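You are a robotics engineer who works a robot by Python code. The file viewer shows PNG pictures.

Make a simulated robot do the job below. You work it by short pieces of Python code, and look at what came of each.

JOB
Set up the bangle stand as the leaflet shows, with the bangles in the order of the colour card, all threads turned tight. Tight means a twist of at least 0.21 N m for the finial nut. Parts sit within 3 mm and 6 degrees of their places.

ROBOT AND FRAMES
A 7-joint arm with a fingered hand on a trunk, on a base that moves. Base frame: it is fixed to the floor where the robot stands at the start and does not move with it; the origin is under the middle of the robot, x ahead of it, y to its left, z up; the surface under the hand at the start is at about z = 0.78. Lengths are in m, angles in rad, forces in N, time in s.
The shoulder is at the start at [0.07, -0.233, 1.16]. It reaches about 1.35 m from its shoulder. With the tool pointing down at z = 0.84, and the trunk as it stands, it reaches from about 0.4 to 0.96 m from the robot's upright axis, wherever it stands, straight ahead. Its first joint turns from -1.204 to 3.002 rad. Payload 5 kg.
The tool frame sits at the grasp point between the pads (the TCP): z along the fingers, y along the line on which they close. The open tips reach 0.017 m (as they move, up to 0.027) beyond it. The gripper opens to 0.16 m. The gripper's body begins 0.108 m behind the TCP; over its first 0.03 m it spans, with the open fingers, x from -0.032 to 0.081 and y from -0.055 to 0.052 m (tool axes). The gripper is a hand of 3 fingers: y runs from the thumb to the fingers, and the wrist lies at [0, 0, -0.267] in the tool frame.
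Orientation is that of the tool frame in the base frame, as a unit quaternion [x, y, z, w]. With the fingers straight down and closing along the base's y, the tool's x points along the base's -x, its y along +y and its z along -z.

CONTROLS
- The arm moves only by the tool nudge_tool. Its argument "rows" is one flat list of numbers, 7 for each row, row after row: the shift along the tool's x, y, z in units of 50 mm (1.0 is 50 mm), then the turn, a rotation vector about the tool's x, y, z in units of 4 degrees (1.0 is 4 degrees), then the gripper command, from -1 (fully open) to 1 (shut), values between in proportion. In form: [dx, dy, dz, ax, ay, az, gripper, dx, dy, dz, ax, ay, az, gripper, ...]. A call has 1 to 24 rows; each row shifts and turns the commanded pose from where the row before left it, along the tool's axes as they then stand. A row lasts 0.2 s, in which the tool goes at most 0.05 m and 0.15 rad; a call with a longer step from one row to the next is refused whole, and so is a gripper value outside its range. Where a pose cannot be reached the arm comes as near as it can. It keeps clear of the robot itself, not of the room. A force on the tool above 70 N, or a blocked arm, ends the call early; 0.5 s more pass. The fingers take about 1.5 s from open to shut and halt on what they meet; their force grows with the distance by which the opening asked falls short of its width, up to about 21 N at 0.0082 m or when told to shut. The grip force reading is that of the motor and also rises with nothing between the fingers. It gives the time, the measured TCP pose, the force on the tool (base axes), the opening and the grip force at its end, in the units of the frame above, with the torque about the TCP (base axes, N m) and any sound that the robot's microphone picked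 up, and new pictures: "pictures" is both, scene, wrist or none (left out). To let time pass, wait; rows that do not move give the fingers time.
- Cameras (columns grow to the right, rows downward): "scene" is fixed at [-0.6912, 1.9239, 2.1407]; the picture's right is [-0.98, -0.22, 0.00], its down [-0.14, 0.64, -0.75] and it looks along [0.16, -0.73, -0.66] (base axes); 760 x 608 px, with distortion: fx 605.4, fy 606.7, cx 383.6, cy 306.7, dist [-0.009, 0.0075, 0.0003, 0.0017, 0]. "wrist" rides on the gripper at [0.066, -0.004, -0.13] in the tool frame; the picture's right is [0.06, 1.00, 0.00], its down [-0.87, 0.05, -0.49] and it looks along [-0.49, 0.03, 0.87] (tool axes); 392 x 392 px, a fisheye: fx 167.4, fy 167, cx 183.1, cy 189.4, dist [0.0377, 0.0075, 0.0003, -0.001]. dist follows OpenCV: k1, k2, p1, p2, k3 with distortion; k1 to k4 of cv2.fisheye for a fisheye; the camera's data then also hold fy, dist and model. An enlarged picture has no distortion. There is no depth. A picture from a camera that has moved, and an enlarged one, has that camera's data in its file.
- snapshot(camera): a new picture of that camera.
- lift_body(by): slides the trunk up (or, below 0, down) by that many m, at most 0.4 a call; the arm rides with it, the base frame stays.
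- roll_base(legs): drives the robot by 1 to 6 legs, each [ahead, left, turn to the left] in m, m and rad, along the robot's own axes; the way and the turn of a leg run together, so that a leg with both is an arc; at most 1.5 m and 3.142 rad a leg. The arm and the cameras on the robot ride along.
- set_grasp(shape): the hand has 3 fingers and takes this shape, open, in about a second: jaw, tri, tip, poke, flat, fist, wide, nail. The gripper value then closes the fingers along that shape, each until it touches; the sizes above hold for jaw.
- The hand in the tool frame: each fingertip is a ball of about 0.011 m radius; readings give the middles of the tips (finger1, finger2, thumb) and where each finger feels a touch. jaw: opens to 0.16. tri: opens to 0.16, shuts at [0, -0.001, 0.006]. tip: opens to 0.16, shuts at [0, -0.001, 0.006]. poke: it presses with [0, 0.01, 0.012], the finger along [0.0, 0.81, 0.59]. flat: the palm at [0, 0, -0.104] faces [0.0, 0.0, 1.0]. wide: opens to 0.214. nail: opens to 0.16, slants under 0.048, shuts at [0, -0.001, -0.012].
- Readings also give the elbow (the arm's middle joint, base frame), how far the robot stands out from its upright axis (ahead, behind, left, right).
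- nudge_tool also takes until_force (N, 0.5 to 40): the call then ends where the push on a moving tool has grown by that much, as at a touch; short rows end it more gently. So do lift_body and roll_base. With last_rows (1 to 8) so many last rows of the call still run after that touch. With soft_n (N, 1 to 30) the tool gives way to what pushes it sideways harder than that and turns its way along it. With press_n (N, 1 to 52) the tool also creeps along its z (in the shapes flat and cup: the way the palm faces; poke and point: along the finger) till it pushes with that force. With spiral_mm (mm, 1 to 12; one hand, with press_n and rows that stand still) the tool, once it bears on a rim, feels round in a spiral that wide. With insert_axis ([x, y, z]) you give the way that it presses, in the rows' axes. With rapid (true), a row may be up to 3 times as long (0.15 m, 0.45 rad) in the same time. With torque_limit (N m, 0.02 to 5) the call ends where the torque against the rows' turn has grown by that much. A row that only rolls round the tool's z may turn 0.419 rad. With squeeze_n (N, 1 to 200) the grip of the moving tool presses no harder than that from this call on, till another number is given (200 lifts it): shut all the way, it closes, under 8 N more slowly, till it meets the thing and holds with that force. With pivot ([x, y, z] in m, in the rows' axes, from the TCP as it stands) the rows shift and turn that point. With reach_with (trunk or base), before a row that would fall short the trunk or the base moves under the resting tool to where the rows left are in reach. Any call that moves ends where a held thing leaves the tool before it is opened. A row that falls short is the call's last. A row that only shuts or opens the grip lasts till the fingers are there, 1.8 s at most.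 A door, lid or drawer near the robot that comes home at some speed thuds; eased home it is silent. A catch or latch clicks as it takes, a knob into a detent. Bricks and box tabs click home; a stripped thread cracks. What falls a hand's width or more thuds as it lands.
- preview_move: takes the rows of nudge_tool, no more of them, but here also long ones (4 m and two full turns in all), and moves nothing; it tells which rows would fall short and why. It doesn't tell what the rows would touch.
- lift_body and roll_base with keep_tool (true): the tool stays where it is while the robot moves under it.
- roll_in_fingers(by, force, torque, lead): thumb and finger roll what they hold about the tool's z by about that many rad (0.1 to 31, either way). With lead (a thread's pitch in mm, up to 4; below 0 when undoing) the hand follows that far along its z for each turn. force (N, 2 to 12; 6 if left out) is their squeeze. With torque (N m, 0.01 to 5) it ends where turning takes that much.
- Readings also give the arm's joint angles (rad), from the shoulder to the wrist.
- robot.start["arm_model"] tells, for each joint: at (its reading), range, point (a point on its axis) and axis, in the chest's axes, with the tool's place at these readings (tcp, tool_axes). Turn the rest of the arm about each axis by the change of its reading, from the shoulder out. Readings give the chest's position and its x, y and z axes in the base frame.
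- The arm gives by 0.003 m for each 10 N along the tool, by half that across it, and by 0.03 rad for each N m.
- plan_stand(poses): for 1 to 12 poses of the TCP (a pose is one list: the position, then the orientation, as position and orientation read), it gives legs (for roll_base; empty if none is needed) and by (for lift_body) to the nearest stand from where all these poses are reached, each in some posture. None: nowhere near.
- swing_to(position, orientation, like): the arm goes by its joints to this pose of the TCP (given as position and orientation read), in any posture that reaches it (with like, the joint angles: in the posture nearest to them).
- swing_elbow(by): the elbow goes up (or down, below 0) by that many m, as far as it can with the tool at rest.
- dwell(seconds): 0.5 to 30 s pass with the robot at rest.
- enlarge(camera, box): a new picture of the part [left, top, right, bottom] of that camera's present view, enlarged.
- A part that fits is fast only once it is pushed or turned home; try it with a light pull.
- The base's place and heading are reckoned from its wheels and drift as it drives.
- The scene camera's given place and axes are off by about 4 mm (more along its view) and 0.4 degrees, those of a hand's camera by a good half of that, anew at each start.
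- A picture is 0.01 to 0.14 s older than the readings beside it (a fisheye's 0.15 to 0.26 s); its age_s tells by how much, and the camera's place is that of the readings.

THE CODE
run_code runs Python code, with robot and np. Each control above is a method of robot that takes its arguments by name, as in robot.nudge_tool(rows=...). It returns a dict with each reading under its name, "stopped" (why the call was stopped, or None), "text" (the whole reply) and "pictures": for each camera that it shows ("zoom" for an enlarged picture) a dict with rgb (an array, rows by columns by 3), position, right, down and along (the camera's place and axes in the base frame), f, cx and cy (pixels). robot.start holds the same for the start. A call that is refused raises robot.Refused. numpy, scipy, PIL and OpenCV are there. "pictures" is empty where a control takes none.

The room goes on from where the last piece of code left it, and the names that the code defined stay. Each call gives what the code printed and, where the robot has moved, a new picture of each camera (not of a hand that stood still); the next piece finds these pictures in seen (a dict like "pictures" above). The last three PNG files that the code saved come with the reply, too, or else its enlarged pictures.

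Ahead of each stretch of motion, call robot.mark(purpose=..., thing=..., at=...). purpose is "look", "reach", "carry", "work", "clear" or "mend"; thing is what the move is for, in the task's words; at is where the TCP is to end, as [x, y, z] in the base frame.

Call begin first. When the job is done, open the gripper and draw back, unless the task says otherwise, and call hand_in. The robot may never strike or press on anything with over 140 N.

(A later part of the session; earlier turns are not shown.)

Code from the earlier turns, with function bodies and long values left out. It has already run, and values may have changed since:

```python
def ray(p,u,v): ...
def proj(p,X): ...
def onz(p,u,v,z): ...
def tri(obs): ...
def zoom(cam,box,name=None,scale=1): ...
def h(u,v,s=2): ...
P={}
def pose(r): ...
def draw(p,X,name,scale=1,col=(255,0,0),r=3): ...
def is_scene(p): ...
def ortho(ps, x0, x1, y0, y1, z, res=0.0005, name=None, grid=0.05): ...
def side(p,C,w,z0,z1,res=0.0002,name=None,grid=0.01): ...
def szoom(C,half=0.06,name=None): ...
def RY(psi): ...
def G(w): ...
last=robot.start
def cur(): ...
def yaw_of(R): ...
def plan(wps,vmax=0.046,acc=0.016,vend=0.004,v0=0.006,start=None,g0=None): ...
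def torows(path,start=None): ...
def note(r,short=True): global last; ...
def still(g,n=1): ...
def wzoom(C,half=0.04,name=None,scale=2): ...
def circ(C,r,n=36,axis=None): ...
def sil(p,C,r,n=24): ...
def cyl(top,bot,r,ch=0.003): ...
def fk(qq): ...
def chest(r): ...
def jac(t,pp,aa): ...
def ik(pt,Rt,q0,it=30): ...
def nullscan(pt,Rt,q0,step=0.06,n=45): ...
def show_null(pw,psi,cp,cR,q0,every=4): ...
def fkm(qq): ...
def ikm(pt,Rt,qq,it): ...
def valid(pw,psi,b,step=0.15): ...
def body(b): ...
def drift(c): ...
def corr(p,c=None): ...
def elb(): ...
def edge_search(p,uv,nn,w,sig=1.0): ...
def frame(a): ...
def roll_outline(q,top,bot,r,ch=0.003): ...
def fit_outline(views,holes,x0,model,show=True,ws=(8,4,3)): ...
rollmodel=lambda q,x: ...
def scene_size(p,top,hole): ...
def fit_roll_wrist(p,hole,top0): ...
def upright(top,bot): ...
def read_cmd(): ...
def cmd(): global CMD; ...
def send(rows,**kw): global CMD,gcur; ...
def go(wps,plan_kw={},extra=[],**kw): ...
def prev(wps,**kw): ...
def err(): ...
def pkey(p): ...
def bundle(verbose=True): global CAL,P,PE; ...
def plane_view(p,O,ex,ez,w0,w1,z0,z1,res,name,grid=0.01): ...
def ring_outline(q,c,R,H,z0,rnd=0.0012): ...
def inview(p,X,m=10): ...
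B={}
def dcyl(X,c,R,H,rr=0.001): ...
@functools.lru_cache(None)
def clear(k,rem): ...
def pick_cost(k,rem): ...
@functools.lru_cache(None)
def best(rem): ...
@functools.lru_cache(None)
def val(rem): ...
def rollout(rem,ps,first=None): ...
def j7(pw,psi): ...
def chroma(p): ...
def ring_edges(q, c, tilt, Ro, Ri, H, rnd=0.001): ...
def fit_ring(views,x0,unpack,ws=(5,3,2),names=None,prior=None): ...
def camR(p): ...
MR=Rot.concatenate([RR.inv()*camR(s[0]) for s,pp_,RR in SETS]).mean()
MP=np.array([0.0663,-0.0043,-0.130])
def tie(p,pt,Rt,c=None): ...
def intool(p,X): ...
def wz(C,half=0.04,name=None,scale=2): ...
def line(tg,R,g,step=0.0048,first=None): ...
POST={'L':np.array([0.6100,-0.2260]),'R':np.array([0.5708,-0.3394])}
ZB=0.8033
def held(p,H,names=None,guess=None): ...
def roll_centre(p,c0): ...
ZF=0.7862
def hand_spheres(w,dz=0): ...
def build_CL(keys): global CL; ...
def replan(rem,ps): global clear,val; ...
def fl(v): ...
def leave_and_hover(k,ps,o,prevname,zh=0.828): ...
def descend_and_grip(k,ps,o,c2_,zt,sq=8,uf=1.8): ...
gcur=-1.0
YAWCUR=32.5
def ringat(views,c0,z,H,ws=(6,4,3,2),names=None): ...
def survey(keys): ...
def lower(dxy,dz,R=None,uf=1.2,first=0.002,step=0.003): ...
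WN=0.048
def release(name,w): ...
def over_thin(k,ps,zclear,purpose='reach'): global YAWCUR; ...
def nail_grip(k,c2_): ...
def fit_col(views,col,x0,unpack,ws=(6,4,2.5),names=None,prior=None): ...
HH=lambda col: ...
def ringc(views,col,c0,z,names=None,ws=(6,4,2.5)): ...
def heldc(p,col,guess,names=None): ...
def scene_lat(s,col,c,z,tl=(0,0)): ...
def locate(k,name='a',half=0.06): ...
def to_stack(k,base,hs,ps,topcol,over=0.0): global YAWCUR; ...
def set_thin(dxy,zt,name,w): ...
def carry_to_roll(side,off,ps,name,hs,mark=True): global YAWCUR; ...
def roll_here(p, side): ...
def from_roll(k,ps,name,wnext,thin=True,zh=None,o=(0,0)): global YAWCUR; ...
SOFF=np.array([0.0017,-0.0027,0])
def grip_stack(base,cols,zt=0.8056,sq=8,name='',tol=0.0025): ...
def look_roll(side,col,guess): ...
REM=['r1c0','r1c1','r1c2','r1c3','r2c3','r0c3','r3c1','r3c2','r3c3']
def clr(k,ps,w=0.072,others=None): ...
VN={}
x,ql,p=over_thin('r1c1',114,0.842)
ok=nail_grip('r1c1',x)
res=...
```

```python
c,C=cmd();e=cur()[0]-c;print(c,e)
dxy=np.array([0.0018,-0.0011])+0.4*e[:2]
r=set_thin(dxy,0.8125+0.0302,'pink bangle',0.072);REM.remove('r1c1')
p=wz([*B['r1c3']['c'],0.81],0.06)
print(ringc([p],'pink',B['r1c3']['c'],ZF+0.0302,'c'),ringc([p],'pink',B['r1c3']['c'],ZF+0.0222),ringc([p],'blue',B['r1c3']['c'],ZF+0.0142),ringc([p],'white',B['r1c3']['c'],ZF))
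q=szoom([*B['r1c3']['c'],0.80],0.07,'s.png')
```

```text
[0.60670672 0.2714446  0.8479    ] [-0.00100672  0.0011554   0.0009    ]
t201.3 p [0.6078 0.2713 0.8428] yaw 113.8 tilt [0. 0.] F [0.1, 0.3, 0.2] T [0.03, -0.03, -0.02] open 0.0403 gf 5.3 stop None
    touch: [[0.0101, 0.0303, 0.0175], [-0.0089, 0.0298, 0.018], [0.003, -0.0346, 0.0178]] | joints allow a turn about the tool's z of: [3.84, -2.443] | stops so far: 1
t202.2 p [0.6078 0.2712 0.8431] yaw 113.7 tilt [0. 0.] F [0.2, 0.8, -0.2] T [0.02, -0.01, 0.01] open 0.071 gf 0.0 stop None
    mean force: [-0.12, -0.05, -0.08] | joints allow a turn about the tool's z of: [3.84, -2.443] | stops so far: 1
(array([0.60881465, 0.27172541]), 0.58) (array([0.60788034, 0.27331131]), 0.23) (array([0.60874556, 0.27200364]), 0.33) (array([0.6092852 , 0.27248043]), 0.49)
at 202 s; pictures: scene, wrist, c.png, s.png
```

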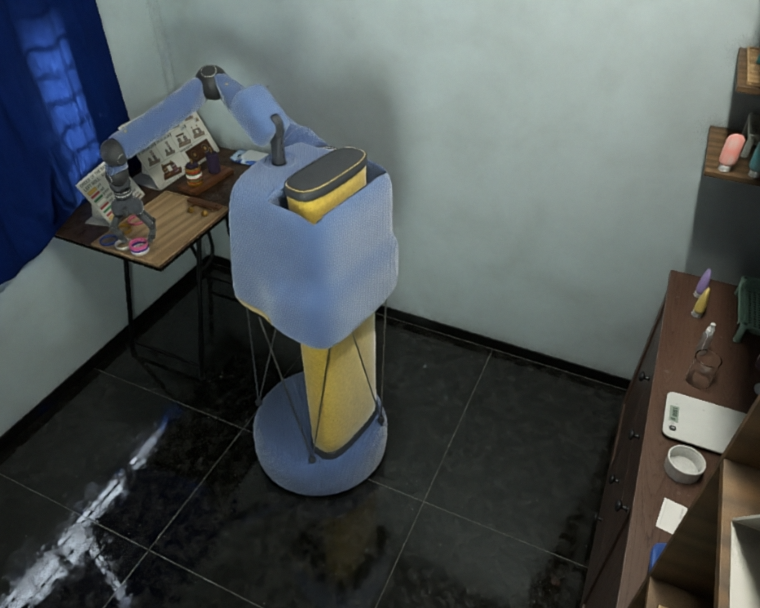

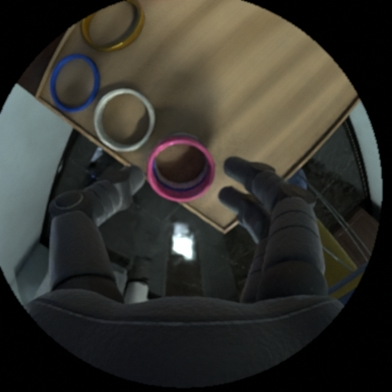

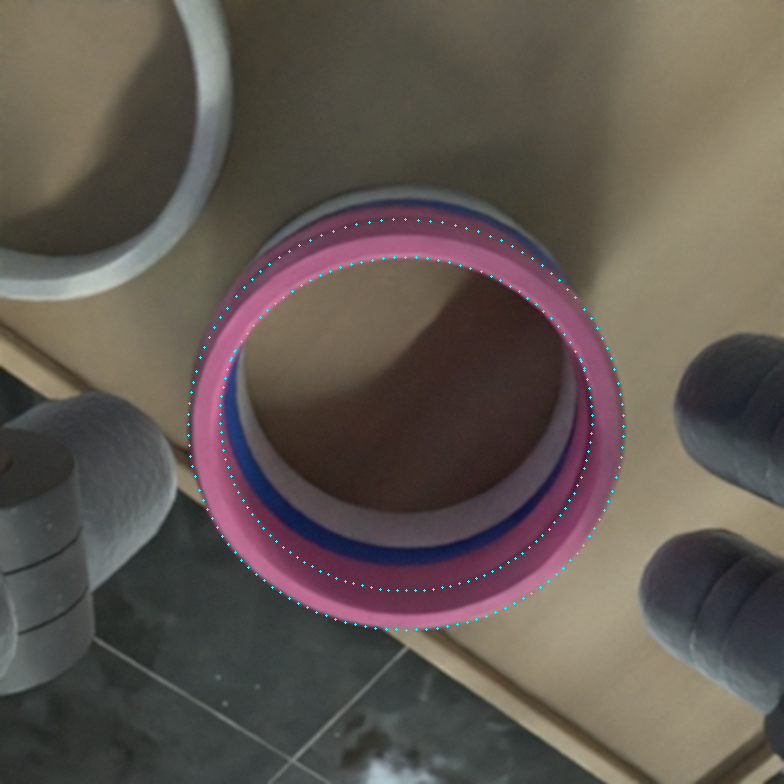

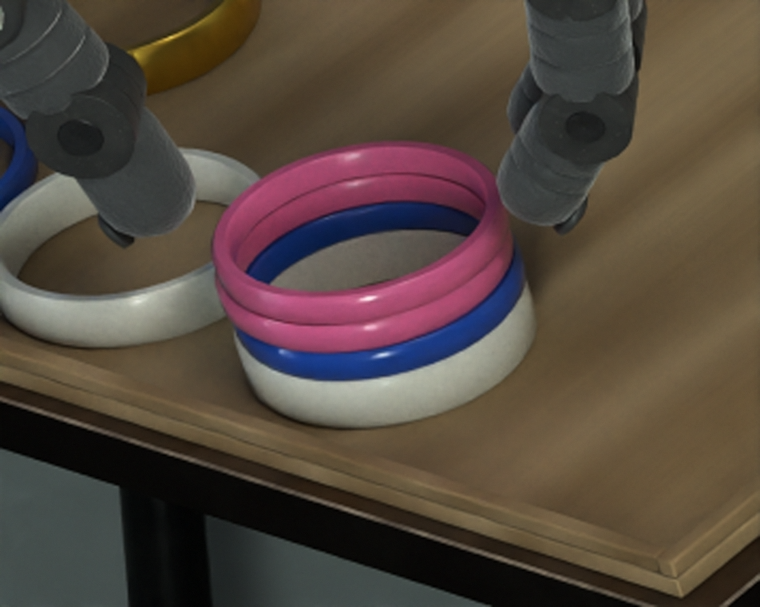

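```python
ctr=np.array([0.6093,0.2722]);B['r1c3']['c']=ctr
c,C=cmd();e=p['tcp'][0]-c;print(e);zt=0.8056
tg=np.array([*ctr,zt])+C.apply([0,-0.0005,0])-0.5*np.array([e[0],e[1],0])
robot.mark(purpose='reach',thing='white, blue, pink and pink bangles',at=fl(tg))
r=lower(tg[:2]-c[:2],c[2]-zt,uf=1.8,first=0.004,step=0.0048)
if r['position'][2]<zt+0.002: r=send(still(1.0),squeeze_n=8)
q=szoom([*B['r1c3']['c'],0.80],0.07,'s.png')
p=wz([*B['r1c3']['c'],0.81],0.06)
print(ringc([p],'pink',B['r1c3']['c'],ZF+0.0302,'c'),ringc([p],'blue',B['r1c3']['c'],ZF+0.0142),ringc([p],'white',B['r1c3']['c'],ZF))
```

```text
[-0.00090418  0.0004508   0.00047324]
t204.2 p [0.61   0.2727 0.8079] yaw 113.7 tilt [0. 0.] F [1.2, 1.0, 0.8] T [0.01, 0.0, -0.03] open 0.071 gf 0.0 stop None
    joints allow a turn about the tool's z of: [3.84, -2.443] | stops so far: 1
(array([0.60977021, 0.2710483 ]), 0.25) (array([0.60995343, 0.26968352]), 0.23) (array([0.60931214, 0.27197428]), 0.25)
at 204 s; pictures: scene, wrist, s.png, c.png
```

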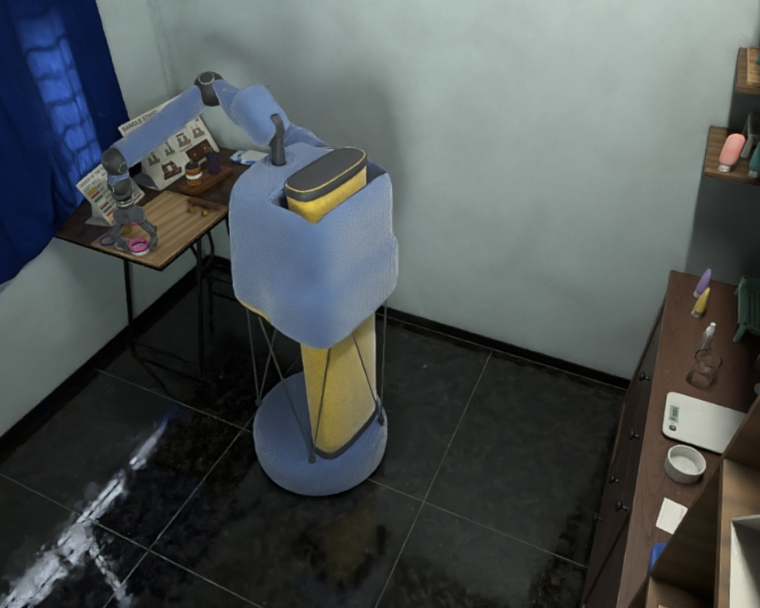

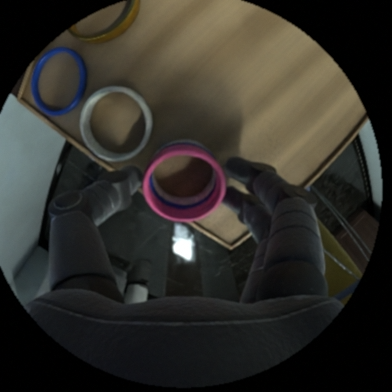

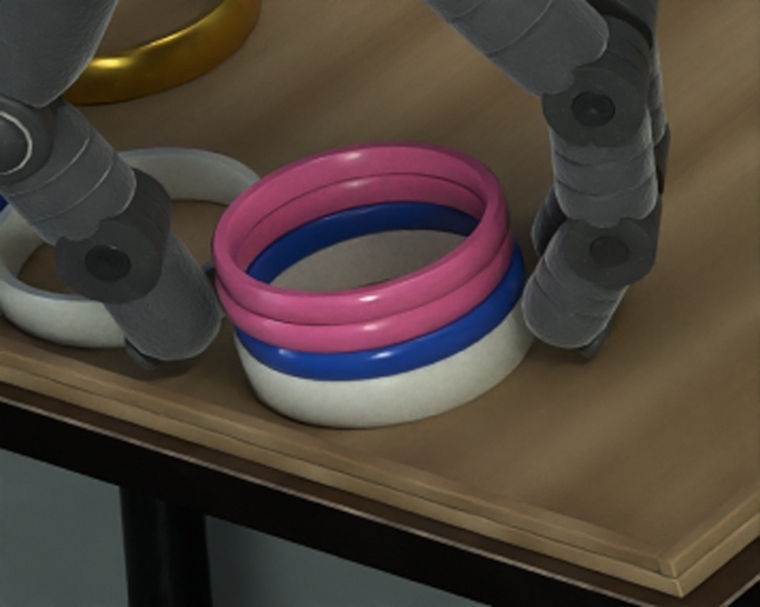

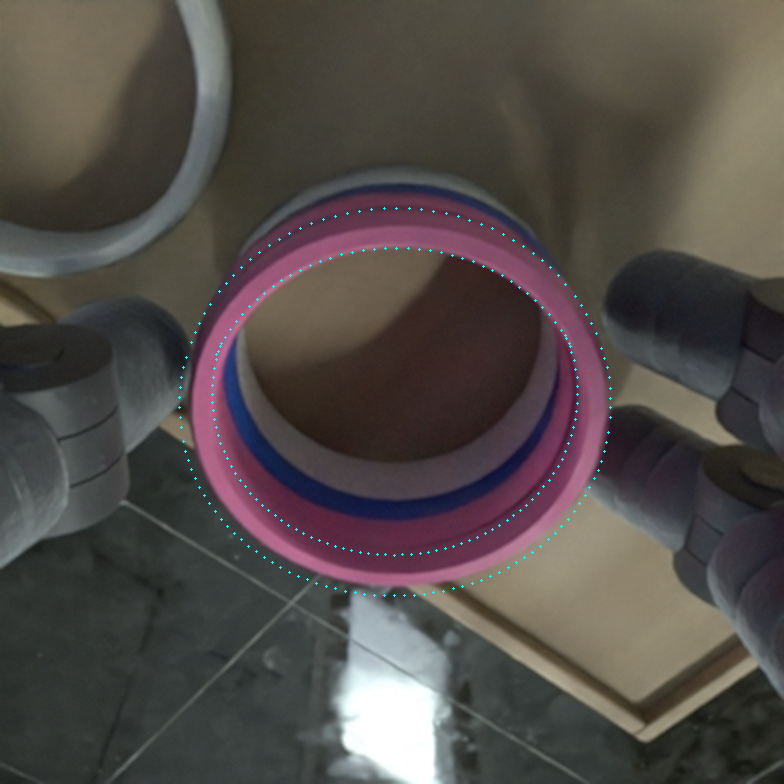

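```python
s=robot.snapshot(camera='wrist');pp=s['pictures']['wrist']
R2_=camR(pp)*MR.inv();print(np.array(pp['position'])-R2_.apply(MP),cmd()[0]);print(s['text'])
q=wzoom([*B['r1c3']['c'],0.81],0.07,'a.png')
```

```text
[0.60936068 0.27223222 0.80644547] [0.61021062 0.27217398 0.8056    ]
taken
at 204 s; pictures: a.png
```

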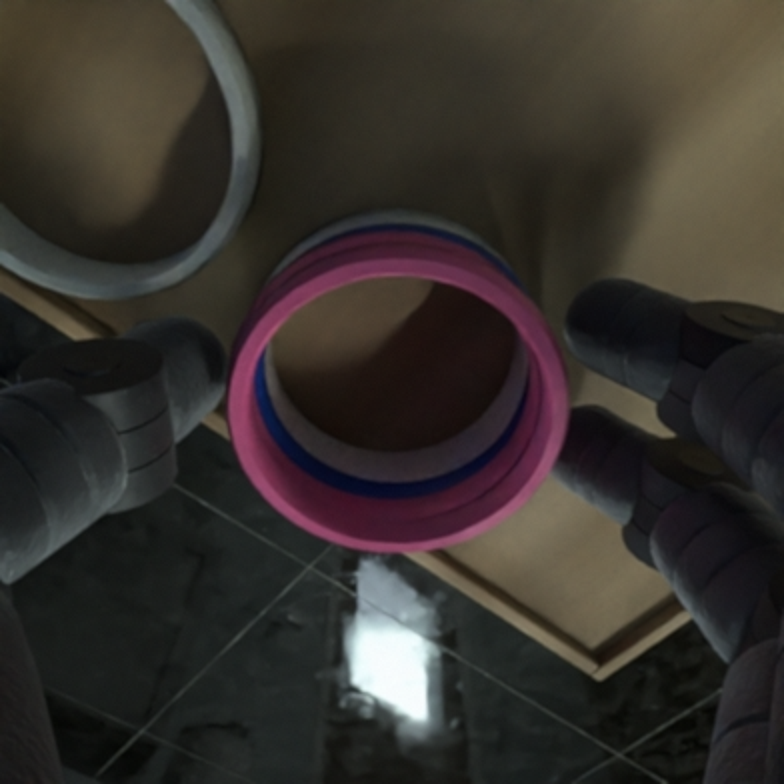

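```python
r=send(still(1.0),squeeze_n=8)
q=szoom([*B['r1c3']['c'],0.80],0.07,'s.png')
```

```text
t205.5 p [0.6098 0.2728 0.808 ] yaw 113.7 tilt [0. 0.] F [0.2, 0.2, -1.0] T [-0.01, -0.01, 0.01] open 0.0601 gf 7.6 stop None
    mean force: [-0.17, -0.12, 0.06] | touch: [[0.0133, 0.0339, 0.0079], [-0.0134, 0.0336, 0.0057], [-0.0012, -0.0321, 0.0065]] | joints allow a turn about the tool's z of: [3.84, -2.443] | stops so far: 1
at 206 s; pictures: scene, wrist, s.png
```

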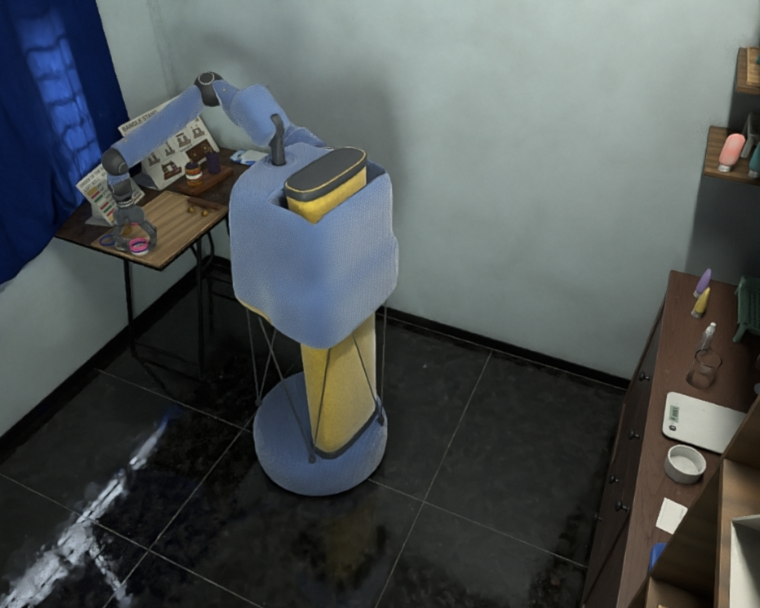

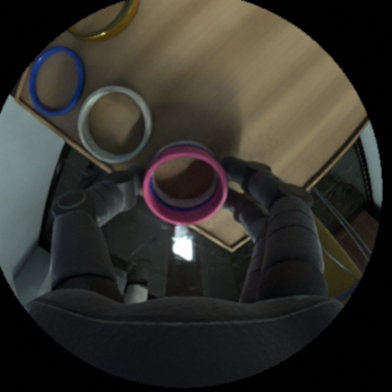

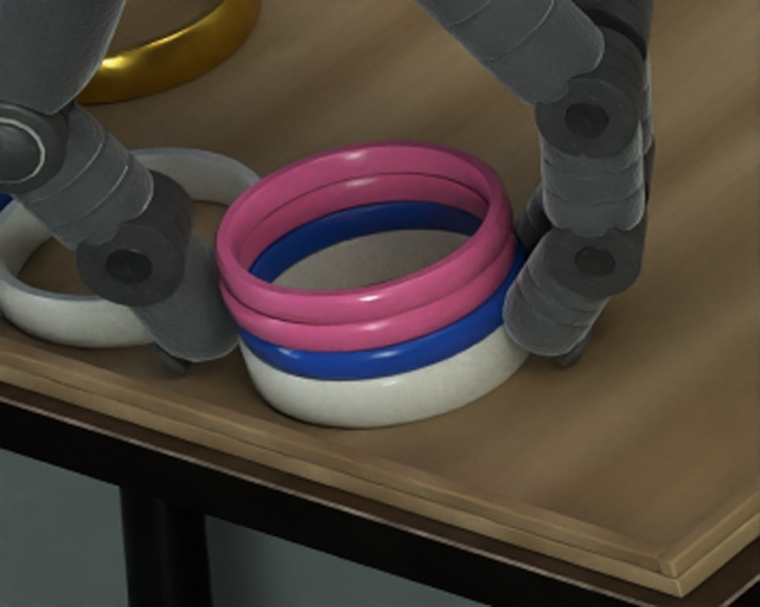

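```python
p=wz([*B['r1c3']['c'],0.81],0.06)
heldc(p,'pink',[0,0.0017,0.0205-0.0302],'a');heldc(p,'blue',[0,0.0017,0.0205-0.0142]);heldc(p,'white',[0,0.0017,0.0205],'c');print(p['tcp'][0])
```

```text
held pink in tool [-0.3  2.1 -9.6] world [0.6076 0.2719 0.8163] tilt [-0.  -0.2] q 0.6
   held blue in tool [-0.2  1.9  5.7] world [0.6079 0.2719 0.8011] tilt [-0.2 -0.1] q 0.37
   held white in tool [-0.6  1.6 20.4] world [0.608  0.2724 0.7863] tilt [-0.7 -0.4] q 0.5
[0.60970161 0.27247892 0.80671713]
at 206 s; pictures: a.png, c.png
```

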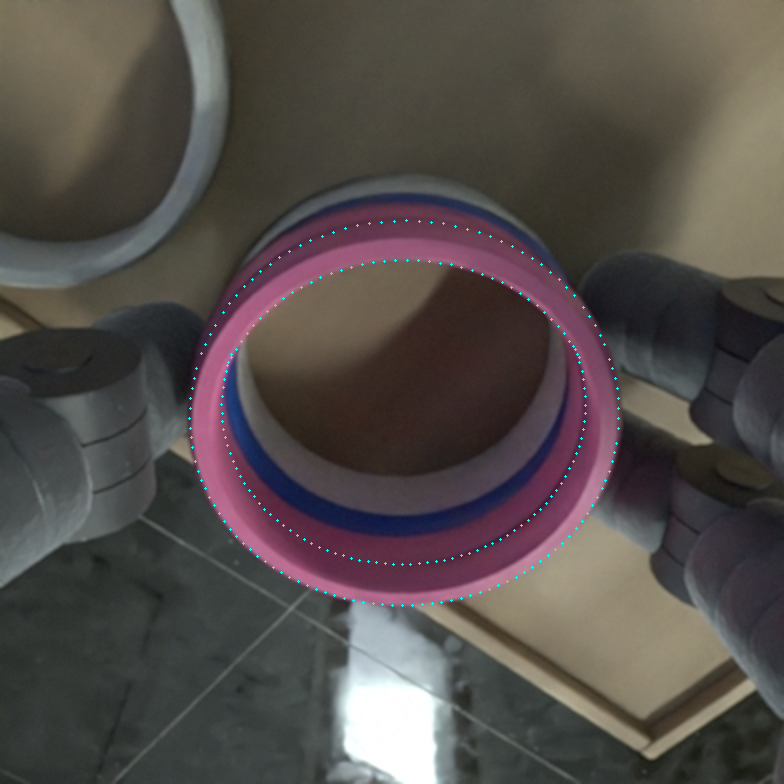

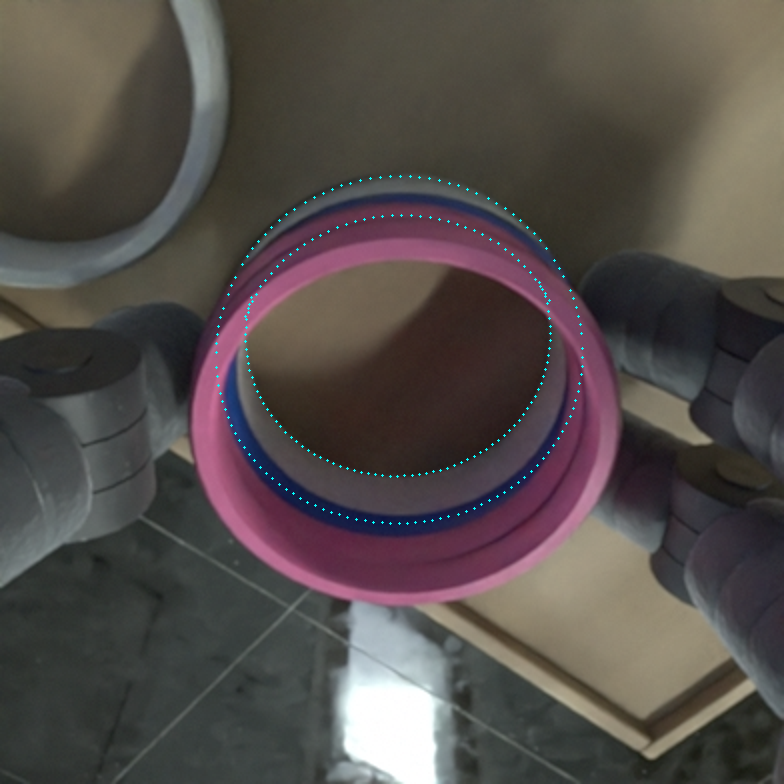

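```python
off=np.array([-0.0003,0.0018,0.0204]);Rg=RY(113.5)
tg=np.array([*POST['R'],ZB])-Rg.apply(off)
robot.mark(purpose='carry',thing='white, blue, pink and pink bangles onto the right roll',at=fl(tg))
c,C=cmd();r=send(torows([(c+[0,0,z],C,1.0) for z in (0.003,0.009,0.014)],cmd()))
q=szoom([*B['r1c3']['c'],0.81],0.07,'s.png')
```

```text
t206.5 p [0.6099 0.2725 0.8197] yaw 113.8 tilt [ 0.1  -0.06] F [0.2, -0.7, 0.0] T [0.0, 0.0, 0.01] open 0.0598 gf 8.3 stop None
    touch: [[0.0131, 0.0323, 0.0082], [-0.0138, 0.033, 0.0066], [-0.0013, -0.0332, 0.0063]] | joints allow a turn about the tool's z of: [3.84, -2.443] | stops so far: 1
at 206 s; pictures: scene, wrist, s.png
```

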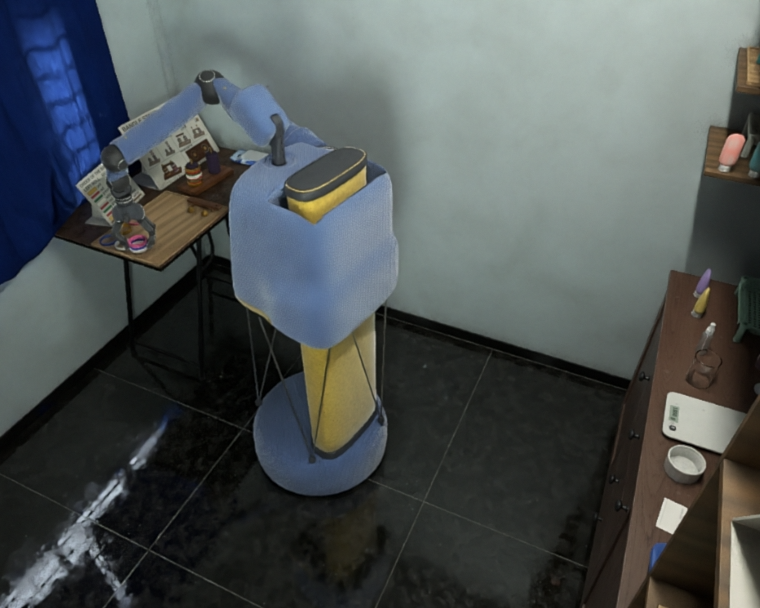

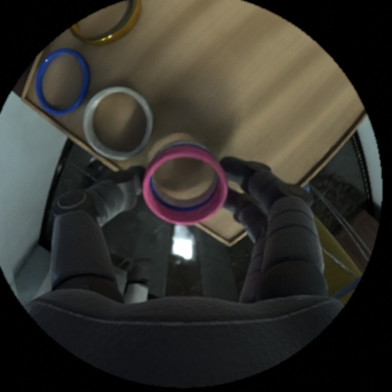

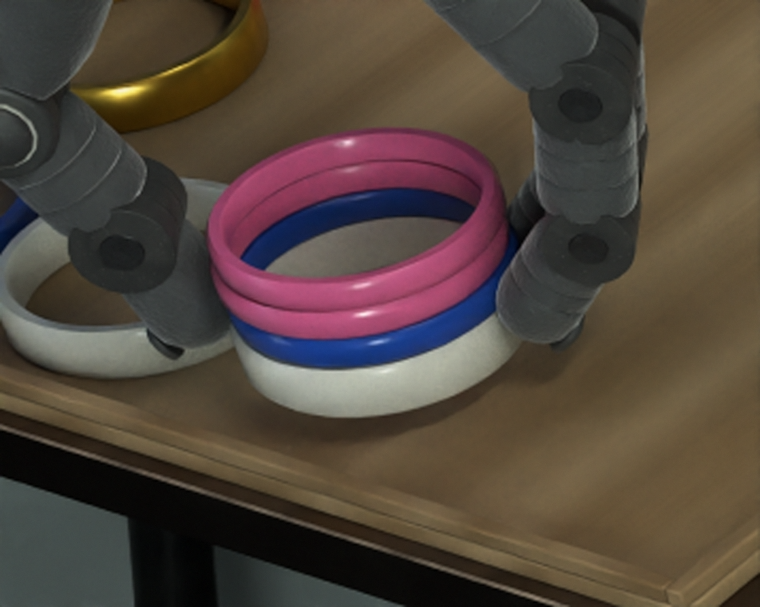

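```python
r=carry_to_roll('R',off,112,'white, blue, pink and pink bangles onto the right roll',0.0,mark=False);REM.remove('r1c3')
d1,d2,p=look_roll('R','pink',off-[0,0,0.0302])
heldc(p,'white',off);heldc(p,'blue',off-[0,0,0.0142])
q=szoom([*POST['R'],0.89],0.07,'s.png')
```

```text
t211.2 p [ 0.5742 -0.339   0.9233] yaw 111.9 tilt [-0.16 -0.03] F [-0.6, -0.4, -0.9] T [0.01, 0.03, 0.0] open 0.059 gf 8.6 stop None
    mean force: [0.04, -0.15, -0.32] | touch: [[0.0128, 0.0317, 0.0057], [-0.0134, 0.0333, 0.005], [-0.0019, -0.0316, 0.0053]] | joints allow a turn about the tool's z of: [4.887, -1.222] | stops so far: 1
   elbow [0.1492, -0.2537, 1.3705] wall 0.237 j [2.084, 0.604, -2.349, 1.251, -1.257, 0.534, -1.784] trunk [-0.551, 0.389]
   held pink in tool [-0.2  2.1 -9.6] world [ 0.5704 -0.3391  0.9329] tilt [0.  0.2] q 0.55
   roll [ 0.5706 -0.3412] tip [ 0.571  -0.3412] minus ring [ 0.2 -2.2] [ 0.6 -2.2]
   held white in tool [-5.1  1.6 23.5] world [ 0.569  -0.3343  0.8998] tilt [ 0.2 -7.4] q 0.35
   held blue in tool [-0.4  1.7  6.1] world [ 0.5707 -0.3388  0.9173] tilt [ 0.3 -0.2] q 0.41
at 211 s; pictures: scene, wrist, a.png, c.png, s.png
```

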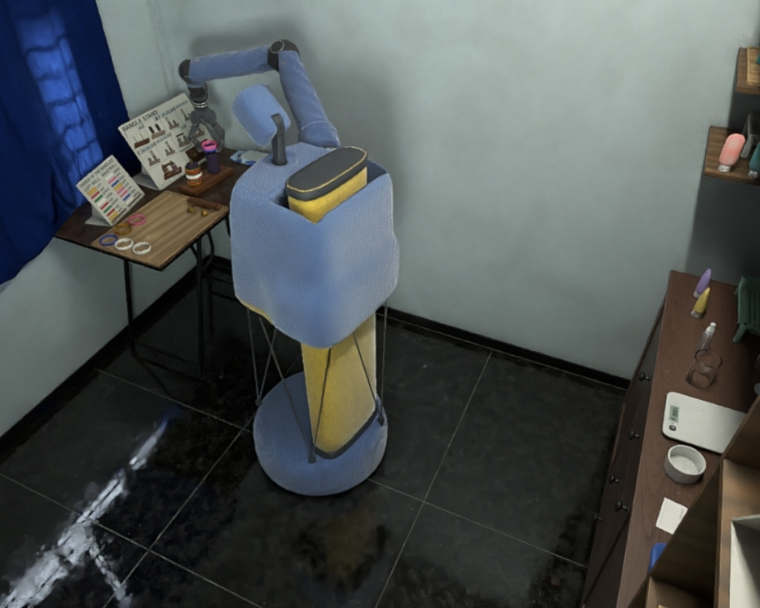

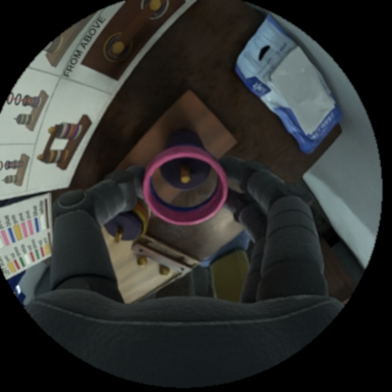

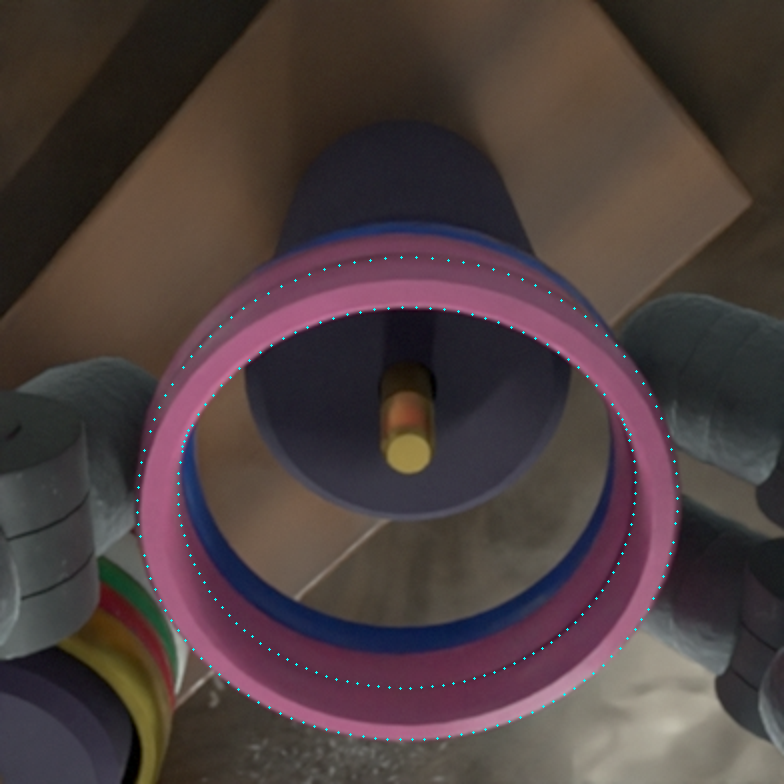

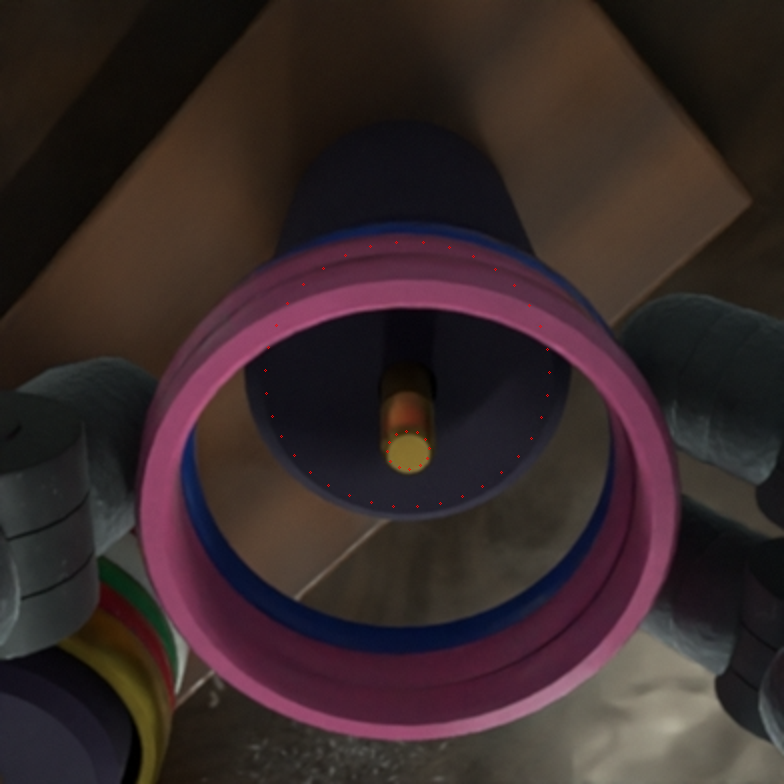

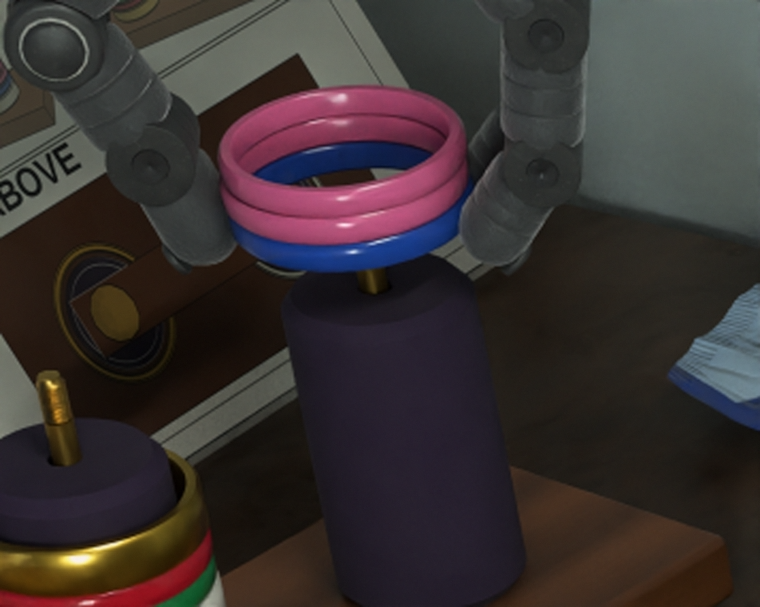

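```python
REM.append('r1c3')
print(last['text'])
q=szoom([*B['r1c3']['c'],0.79],0.07,'s.png')
x1,ql=ringc([q],'white',B['r1c3']['c'],ZF,'a',ws=(12,8,5,3));print(x1,ql,SOFF)
q2=szoom([*B['r2c3']['c'],0.79],0.07)
print(ringc([q2],'white',B['r2c3']['c'],ZF,'c',ws=(12,8,5,3)),B['r2c3']['c'])
```

```text
time: 211.2
position: [0.5742, -0.339, 0.9233]
orientation: [0.828, -0.56, -0.001, 0.001]
ft_force: [-0.6, -0.4, -0.9]
mean force: [0.04, -0.15, -0.32]
ft_torque: [0.01, 0.03, 0.0]
opening: 0.059
grasp_force: 8.6
shape: jaw
fingertips: [[0.0144, 0.0389, 0.0066], [-0.0151, 0.0406, 0.006], [0.0003, -0.0419, 0.0054]]
touch: [[0.0128, 0.0317, 0.0057], [-0.0134, 0.0333, 0.005], [-0.0019, -0.0316, 0.0053]]
joint angles: [2.084, 0.604, -2.349, 1.251, -1.257, 0.534, -1.784]
elbow: [0.1492, -0.2537, 1.3705]
joints allow a turn about the tool's z of: [4.887, -1.222]
trunk travel left (down, up): [-0.551, 0.389]
robot x, y, heading: [-0.1102, 0.429, -0.401]
stands out: [0.998, 0.28, 0.28, 0.635]
chest position: [-0.1028, 0.4213, 1.1584]
chest axes: [[0.9215, -0.3884, -0.0051], [0.3884, 0.9215, 0.0044], [0.003, -0.0061, 1.0]]
stops so far: 1
[0.60755861 0.26223803] 0.94 [ 0.0017 -0.0027  0.    ]
(array([0.68799609, 0.25230255]), 0.93) [0.68657908 0.25537825]
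at 211 s; pictures: s.png, a.png, c.png
```

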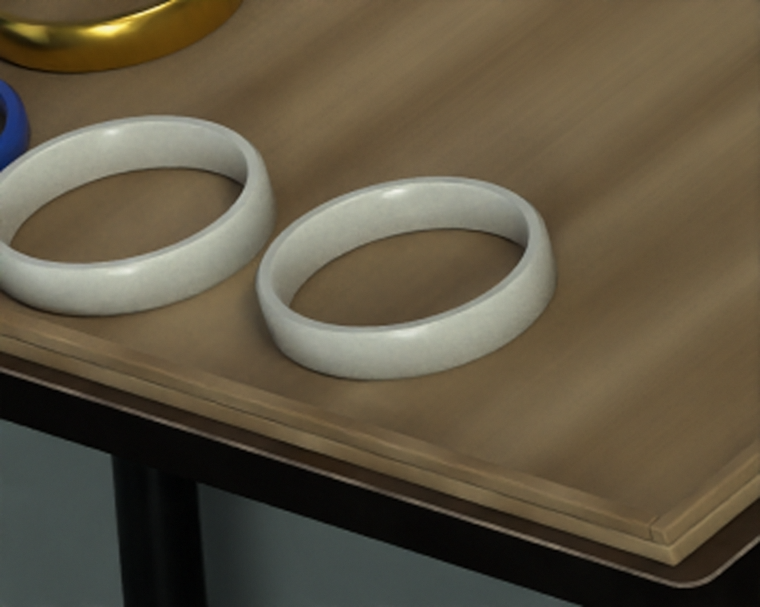

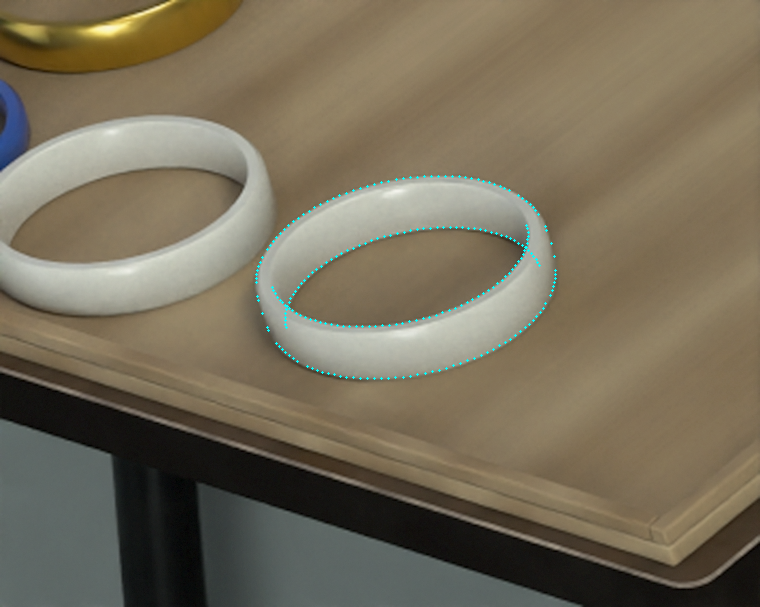

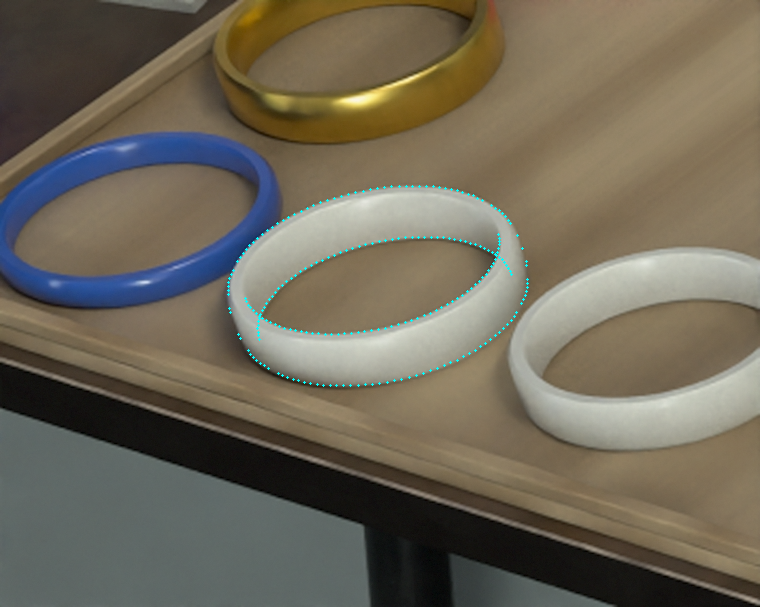

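```python
B['r1c3']['c']=np.array([0.6061,0.2651]);POST['R']=np.array([0.5708,-0.3405])
ps=122;Rg=RY(ps);offb=np.array([-0.0003,0.0019,0.0062]);c,C=cmd()
tg=np.array([*B['r1c3']['c'],0.8004+0.0145])-Rg.apply(offb)
robot.mark(purpose='mend',thing='blue and pink bangles back onto the white bangle',at=fl(tg-[0,0,0.014]))
d=tg[:2]-c[:2];L=np.linalg.norm(d);d/=L;toL=np.dot(POST['L']-c[:2],d);dy=ps-YAWCUR
a=c[:2]+d*(toL+0.085)
wps=[dict(p=[c[0],c[1],0.968],R=C,r=0.022),dict(p=[*a,0.964],R=RY(YAWCUR+dy*0.4),r=0.04),dict(p=[*(tg[:2]-d*0.01),0.862],R=Rg,r=0.035),dict(p=tg)]
r=go(wps,plan_kw=dict(vmax=0.042,acc=0.012,v0=0.003),extra=still(1.0,2));YAWCUR=ps;elb()
p=wz([*B['r1c3']['c'],0.815],0.06)
ctr,tl,ql=heldc(p,'pink',offb-[0,0,0.016],'a');cb,_,_=heldc(p,'blue',offb)
xb,q2=ringc([p],'white',B['r1c3']['c'],ZF,'c');print(xb,q2,(xb-cb[:2])*1e3,(xb-ctr[:2])*1e3,p['tcp'][0]-cmd()[0])
q=szoom([*B['r1c3']['c'],0.81],0.07,'s.png')
```

```text
t215.8 p [0.6089 0.2663 0.8217] yaw 121.7 tilt [0.16 0.04] F [0.2, 0.3, -0.9] T [-0.01, -0.01, 0.0] open 0.0581 gf 8.0 stop None
    mean force: [0.27, 0.06, -0.5] | touch: [[0.0128, 0.0324, 0.0063], [-0.0136, 0.0324, 0.0058], [-0.0026, -0.0331, 0.0056]] | joints allow a turn about the tool's z of: [4.014, -2.269] | stops so far: 1
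   elbow [0.3502, -0.0431, 1.3362] wall 0.485 j [1.915, 0.106, -1.99, 1.689, -1.154, 0.29, -0.949] trunk [-0.551, 0.389]
   held pink in tool [ 0.4  2.1 -9.5] world [0.607  0.2649 0.8312] tilt [ 0.1 -0.9] q 0.61
   held blue in tool [-0.3  1.6  5.8] world [0.607  0.2657 0.8159] tilt [ 0.2 -1. ] q 0.32
[0.60597552 0.26465311] 0.68 [-1.05330324 -0.99836486] [-1.01228876 -0.21045416] [0.00068378 0.00041283 0.00061972]
at 216 s; pictures: scene, wrist, a.png, c.png, s.png
```

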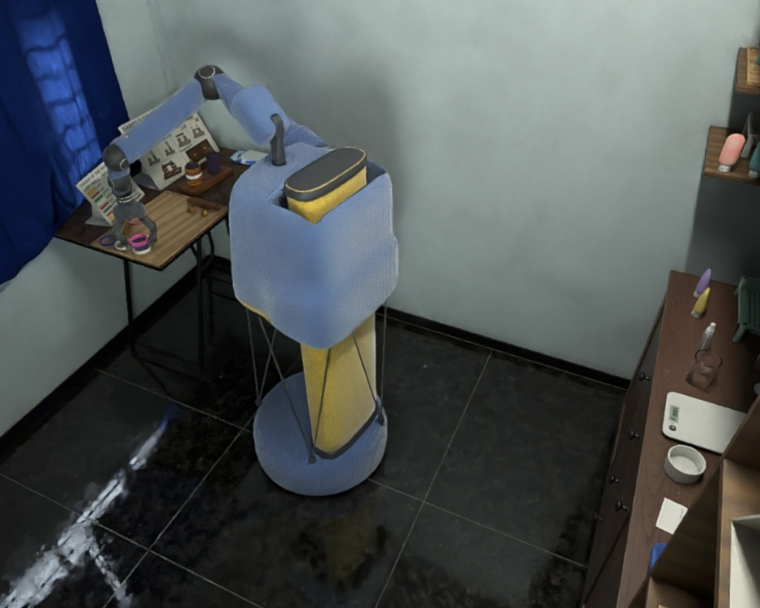

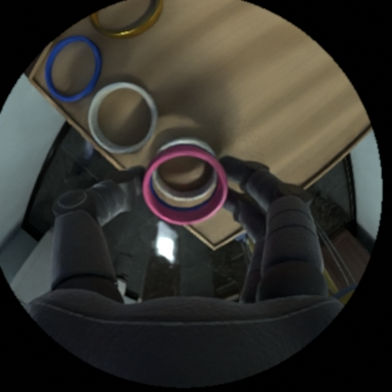

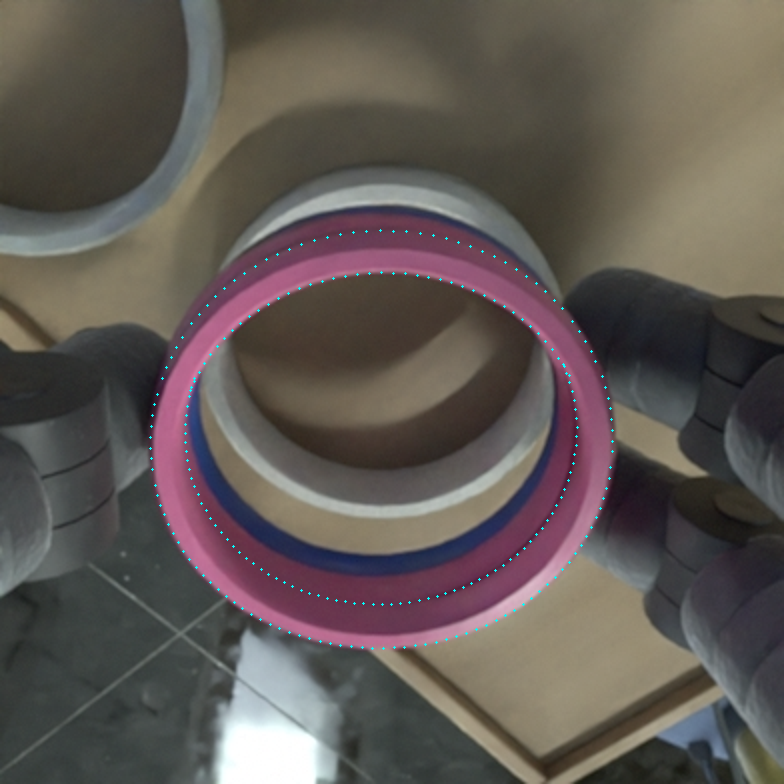

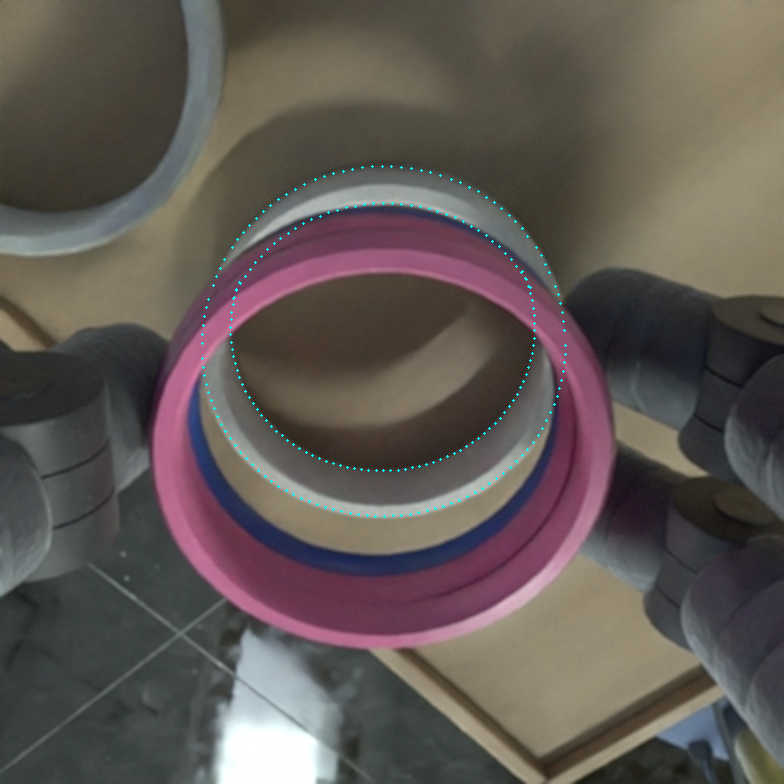

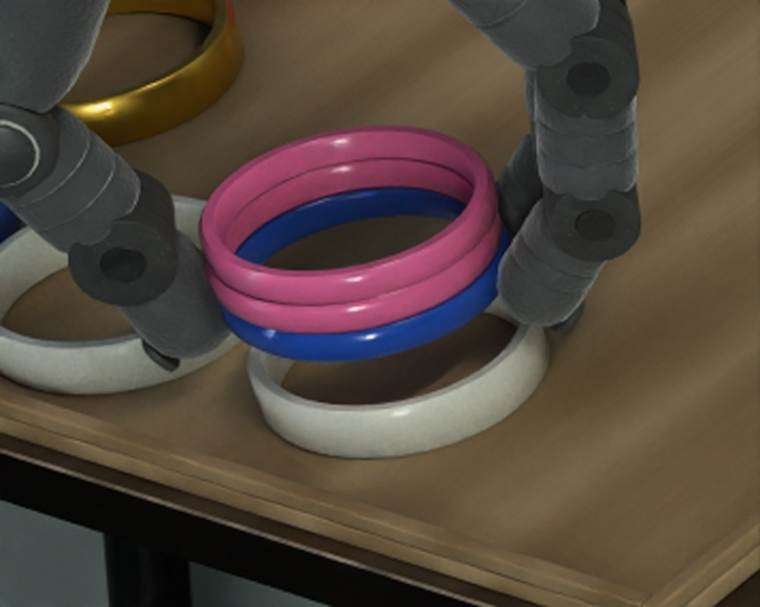

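```python
B['r1c3']['c']=np.array([0.6060,0.2648])
r=lower([-0.0007,-0.0005],cmd()[0][2]-0.8055,uf=2.5,first=0.003,step=0.004)
q=szoom([*B['r1c3']['c'],0.80],0.07,'s.png')
```

```text
t217.1 p [0.6086 0.2665 0.8077] yaw 121.7 tilt [0.16 0.04] F [0.4, 0.6, 2.0] T [-0.03, 0.03, 0.02] open 0.0582 gf 8.3 stop None
    touch: [[0.0133, 0.0322, 0.0076], [-0.0135, 0.0335, 0.0064], [-0.0024, -0.0321, 0.0053]] | joints allow a turn about the tool's z of: [4.014, -2.269] | stops so far: 1
at 217 s; pictures: scene, wrist, s.png
```

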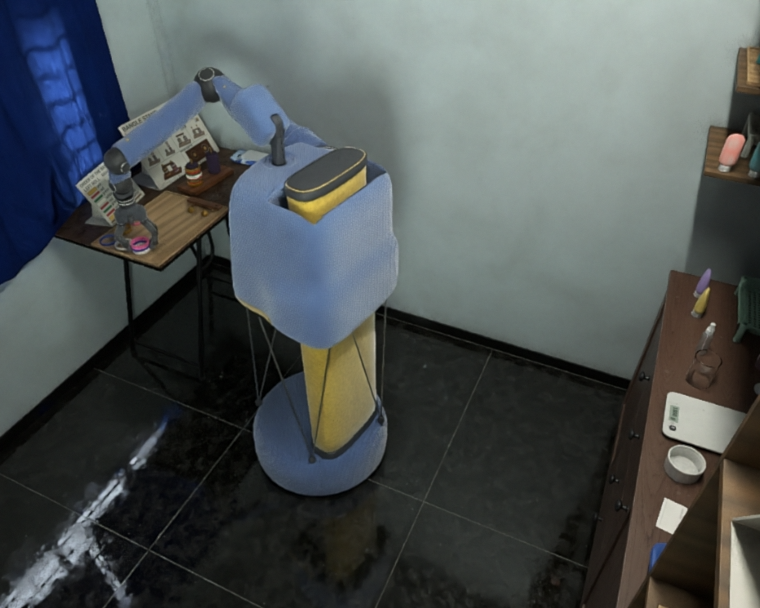

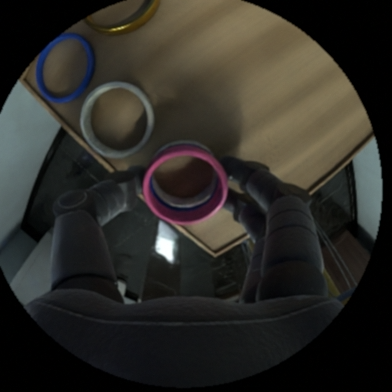

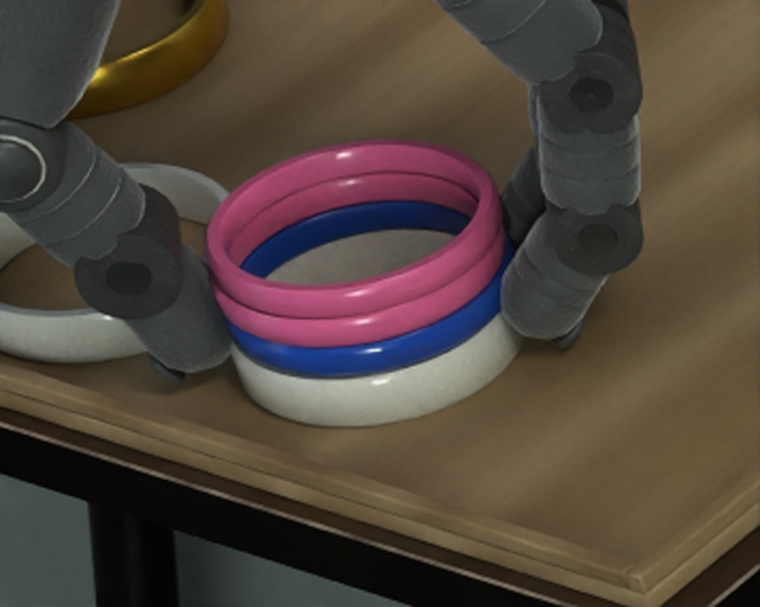

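```python
c,C=cmd();robot.mark(purpose='mend',thing='white bangle, gripped lower',at=fl([c[0],c[1],0.804]))
r=send(still(G(0.067)))
c,C=cmd()
r=send(torows([(np.array([c[0],c[1],z]),C,gcur) for z in (0.804,0.8028,0.8016,0.8005)],cmd()),until_force=1.5)
p=wz([*B['r1c3']['c'],0.81],0.06)
heldc(p,'pink',[0,0.0017,0.018-0.0302],'a');heldc(p,'white',[0,0.0017,0.018]);print(p['tcp'][0],cmd()[0])
q=szoom([*B['r1c3']['c'],0.80],0.07,'s.png')
```

```text
t218.1 p [0.6087 0.2666 0.8073] yaw 121.7 tilt [0.16 0.04] F [-0.3, 0.4, 0.4] T [0.0, 0.05, 0.02] open 0.0667 gf 0.0 stop None
    mean force: [-0.45, -0.05, 0.91] | joints allow a turn about the tool's z of: [4.014, -2.269] | stops so far: 1
t219.2 p [0.6083 0.2653 0.8057] yaw 121.7 tilt [0. 0.] F [0.8, 0.0, -0.4] T [-0.03, 0.03, 0.0] open 0.067 gf 0.1 stop stopped in row 3: the force on the tool changed by as much as was asked; the commanded pose now lies on the row's line, as far along as the tool got
    touch: [[0.0136, 0.0429, 0.0191], -, -] | joints allow a turn about the tool's z of: [4.014, -2.269] | stops so far: 1 | stopped in row 3: the force on the tool changed by as much as was asked; the commanded pose now lies on the row's line, as far along as the tool got
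   held pink in tool [ -0.3   1.7 -11.9] world [0.6054 0.2645 0.8169] tilt [ 0. -0.] q 0.63
   held white in tool [-0.7  0.1 18.1] world [0.6065 0.2658 0.7869] tilt [-0.6 -0.1] q 0.5
[0.60701261 0.26521937 0.80497496] [0.60696462 0.26555779 0.80519561]
at 219 s; pictures: scene, wrist, a.png, s.png
```

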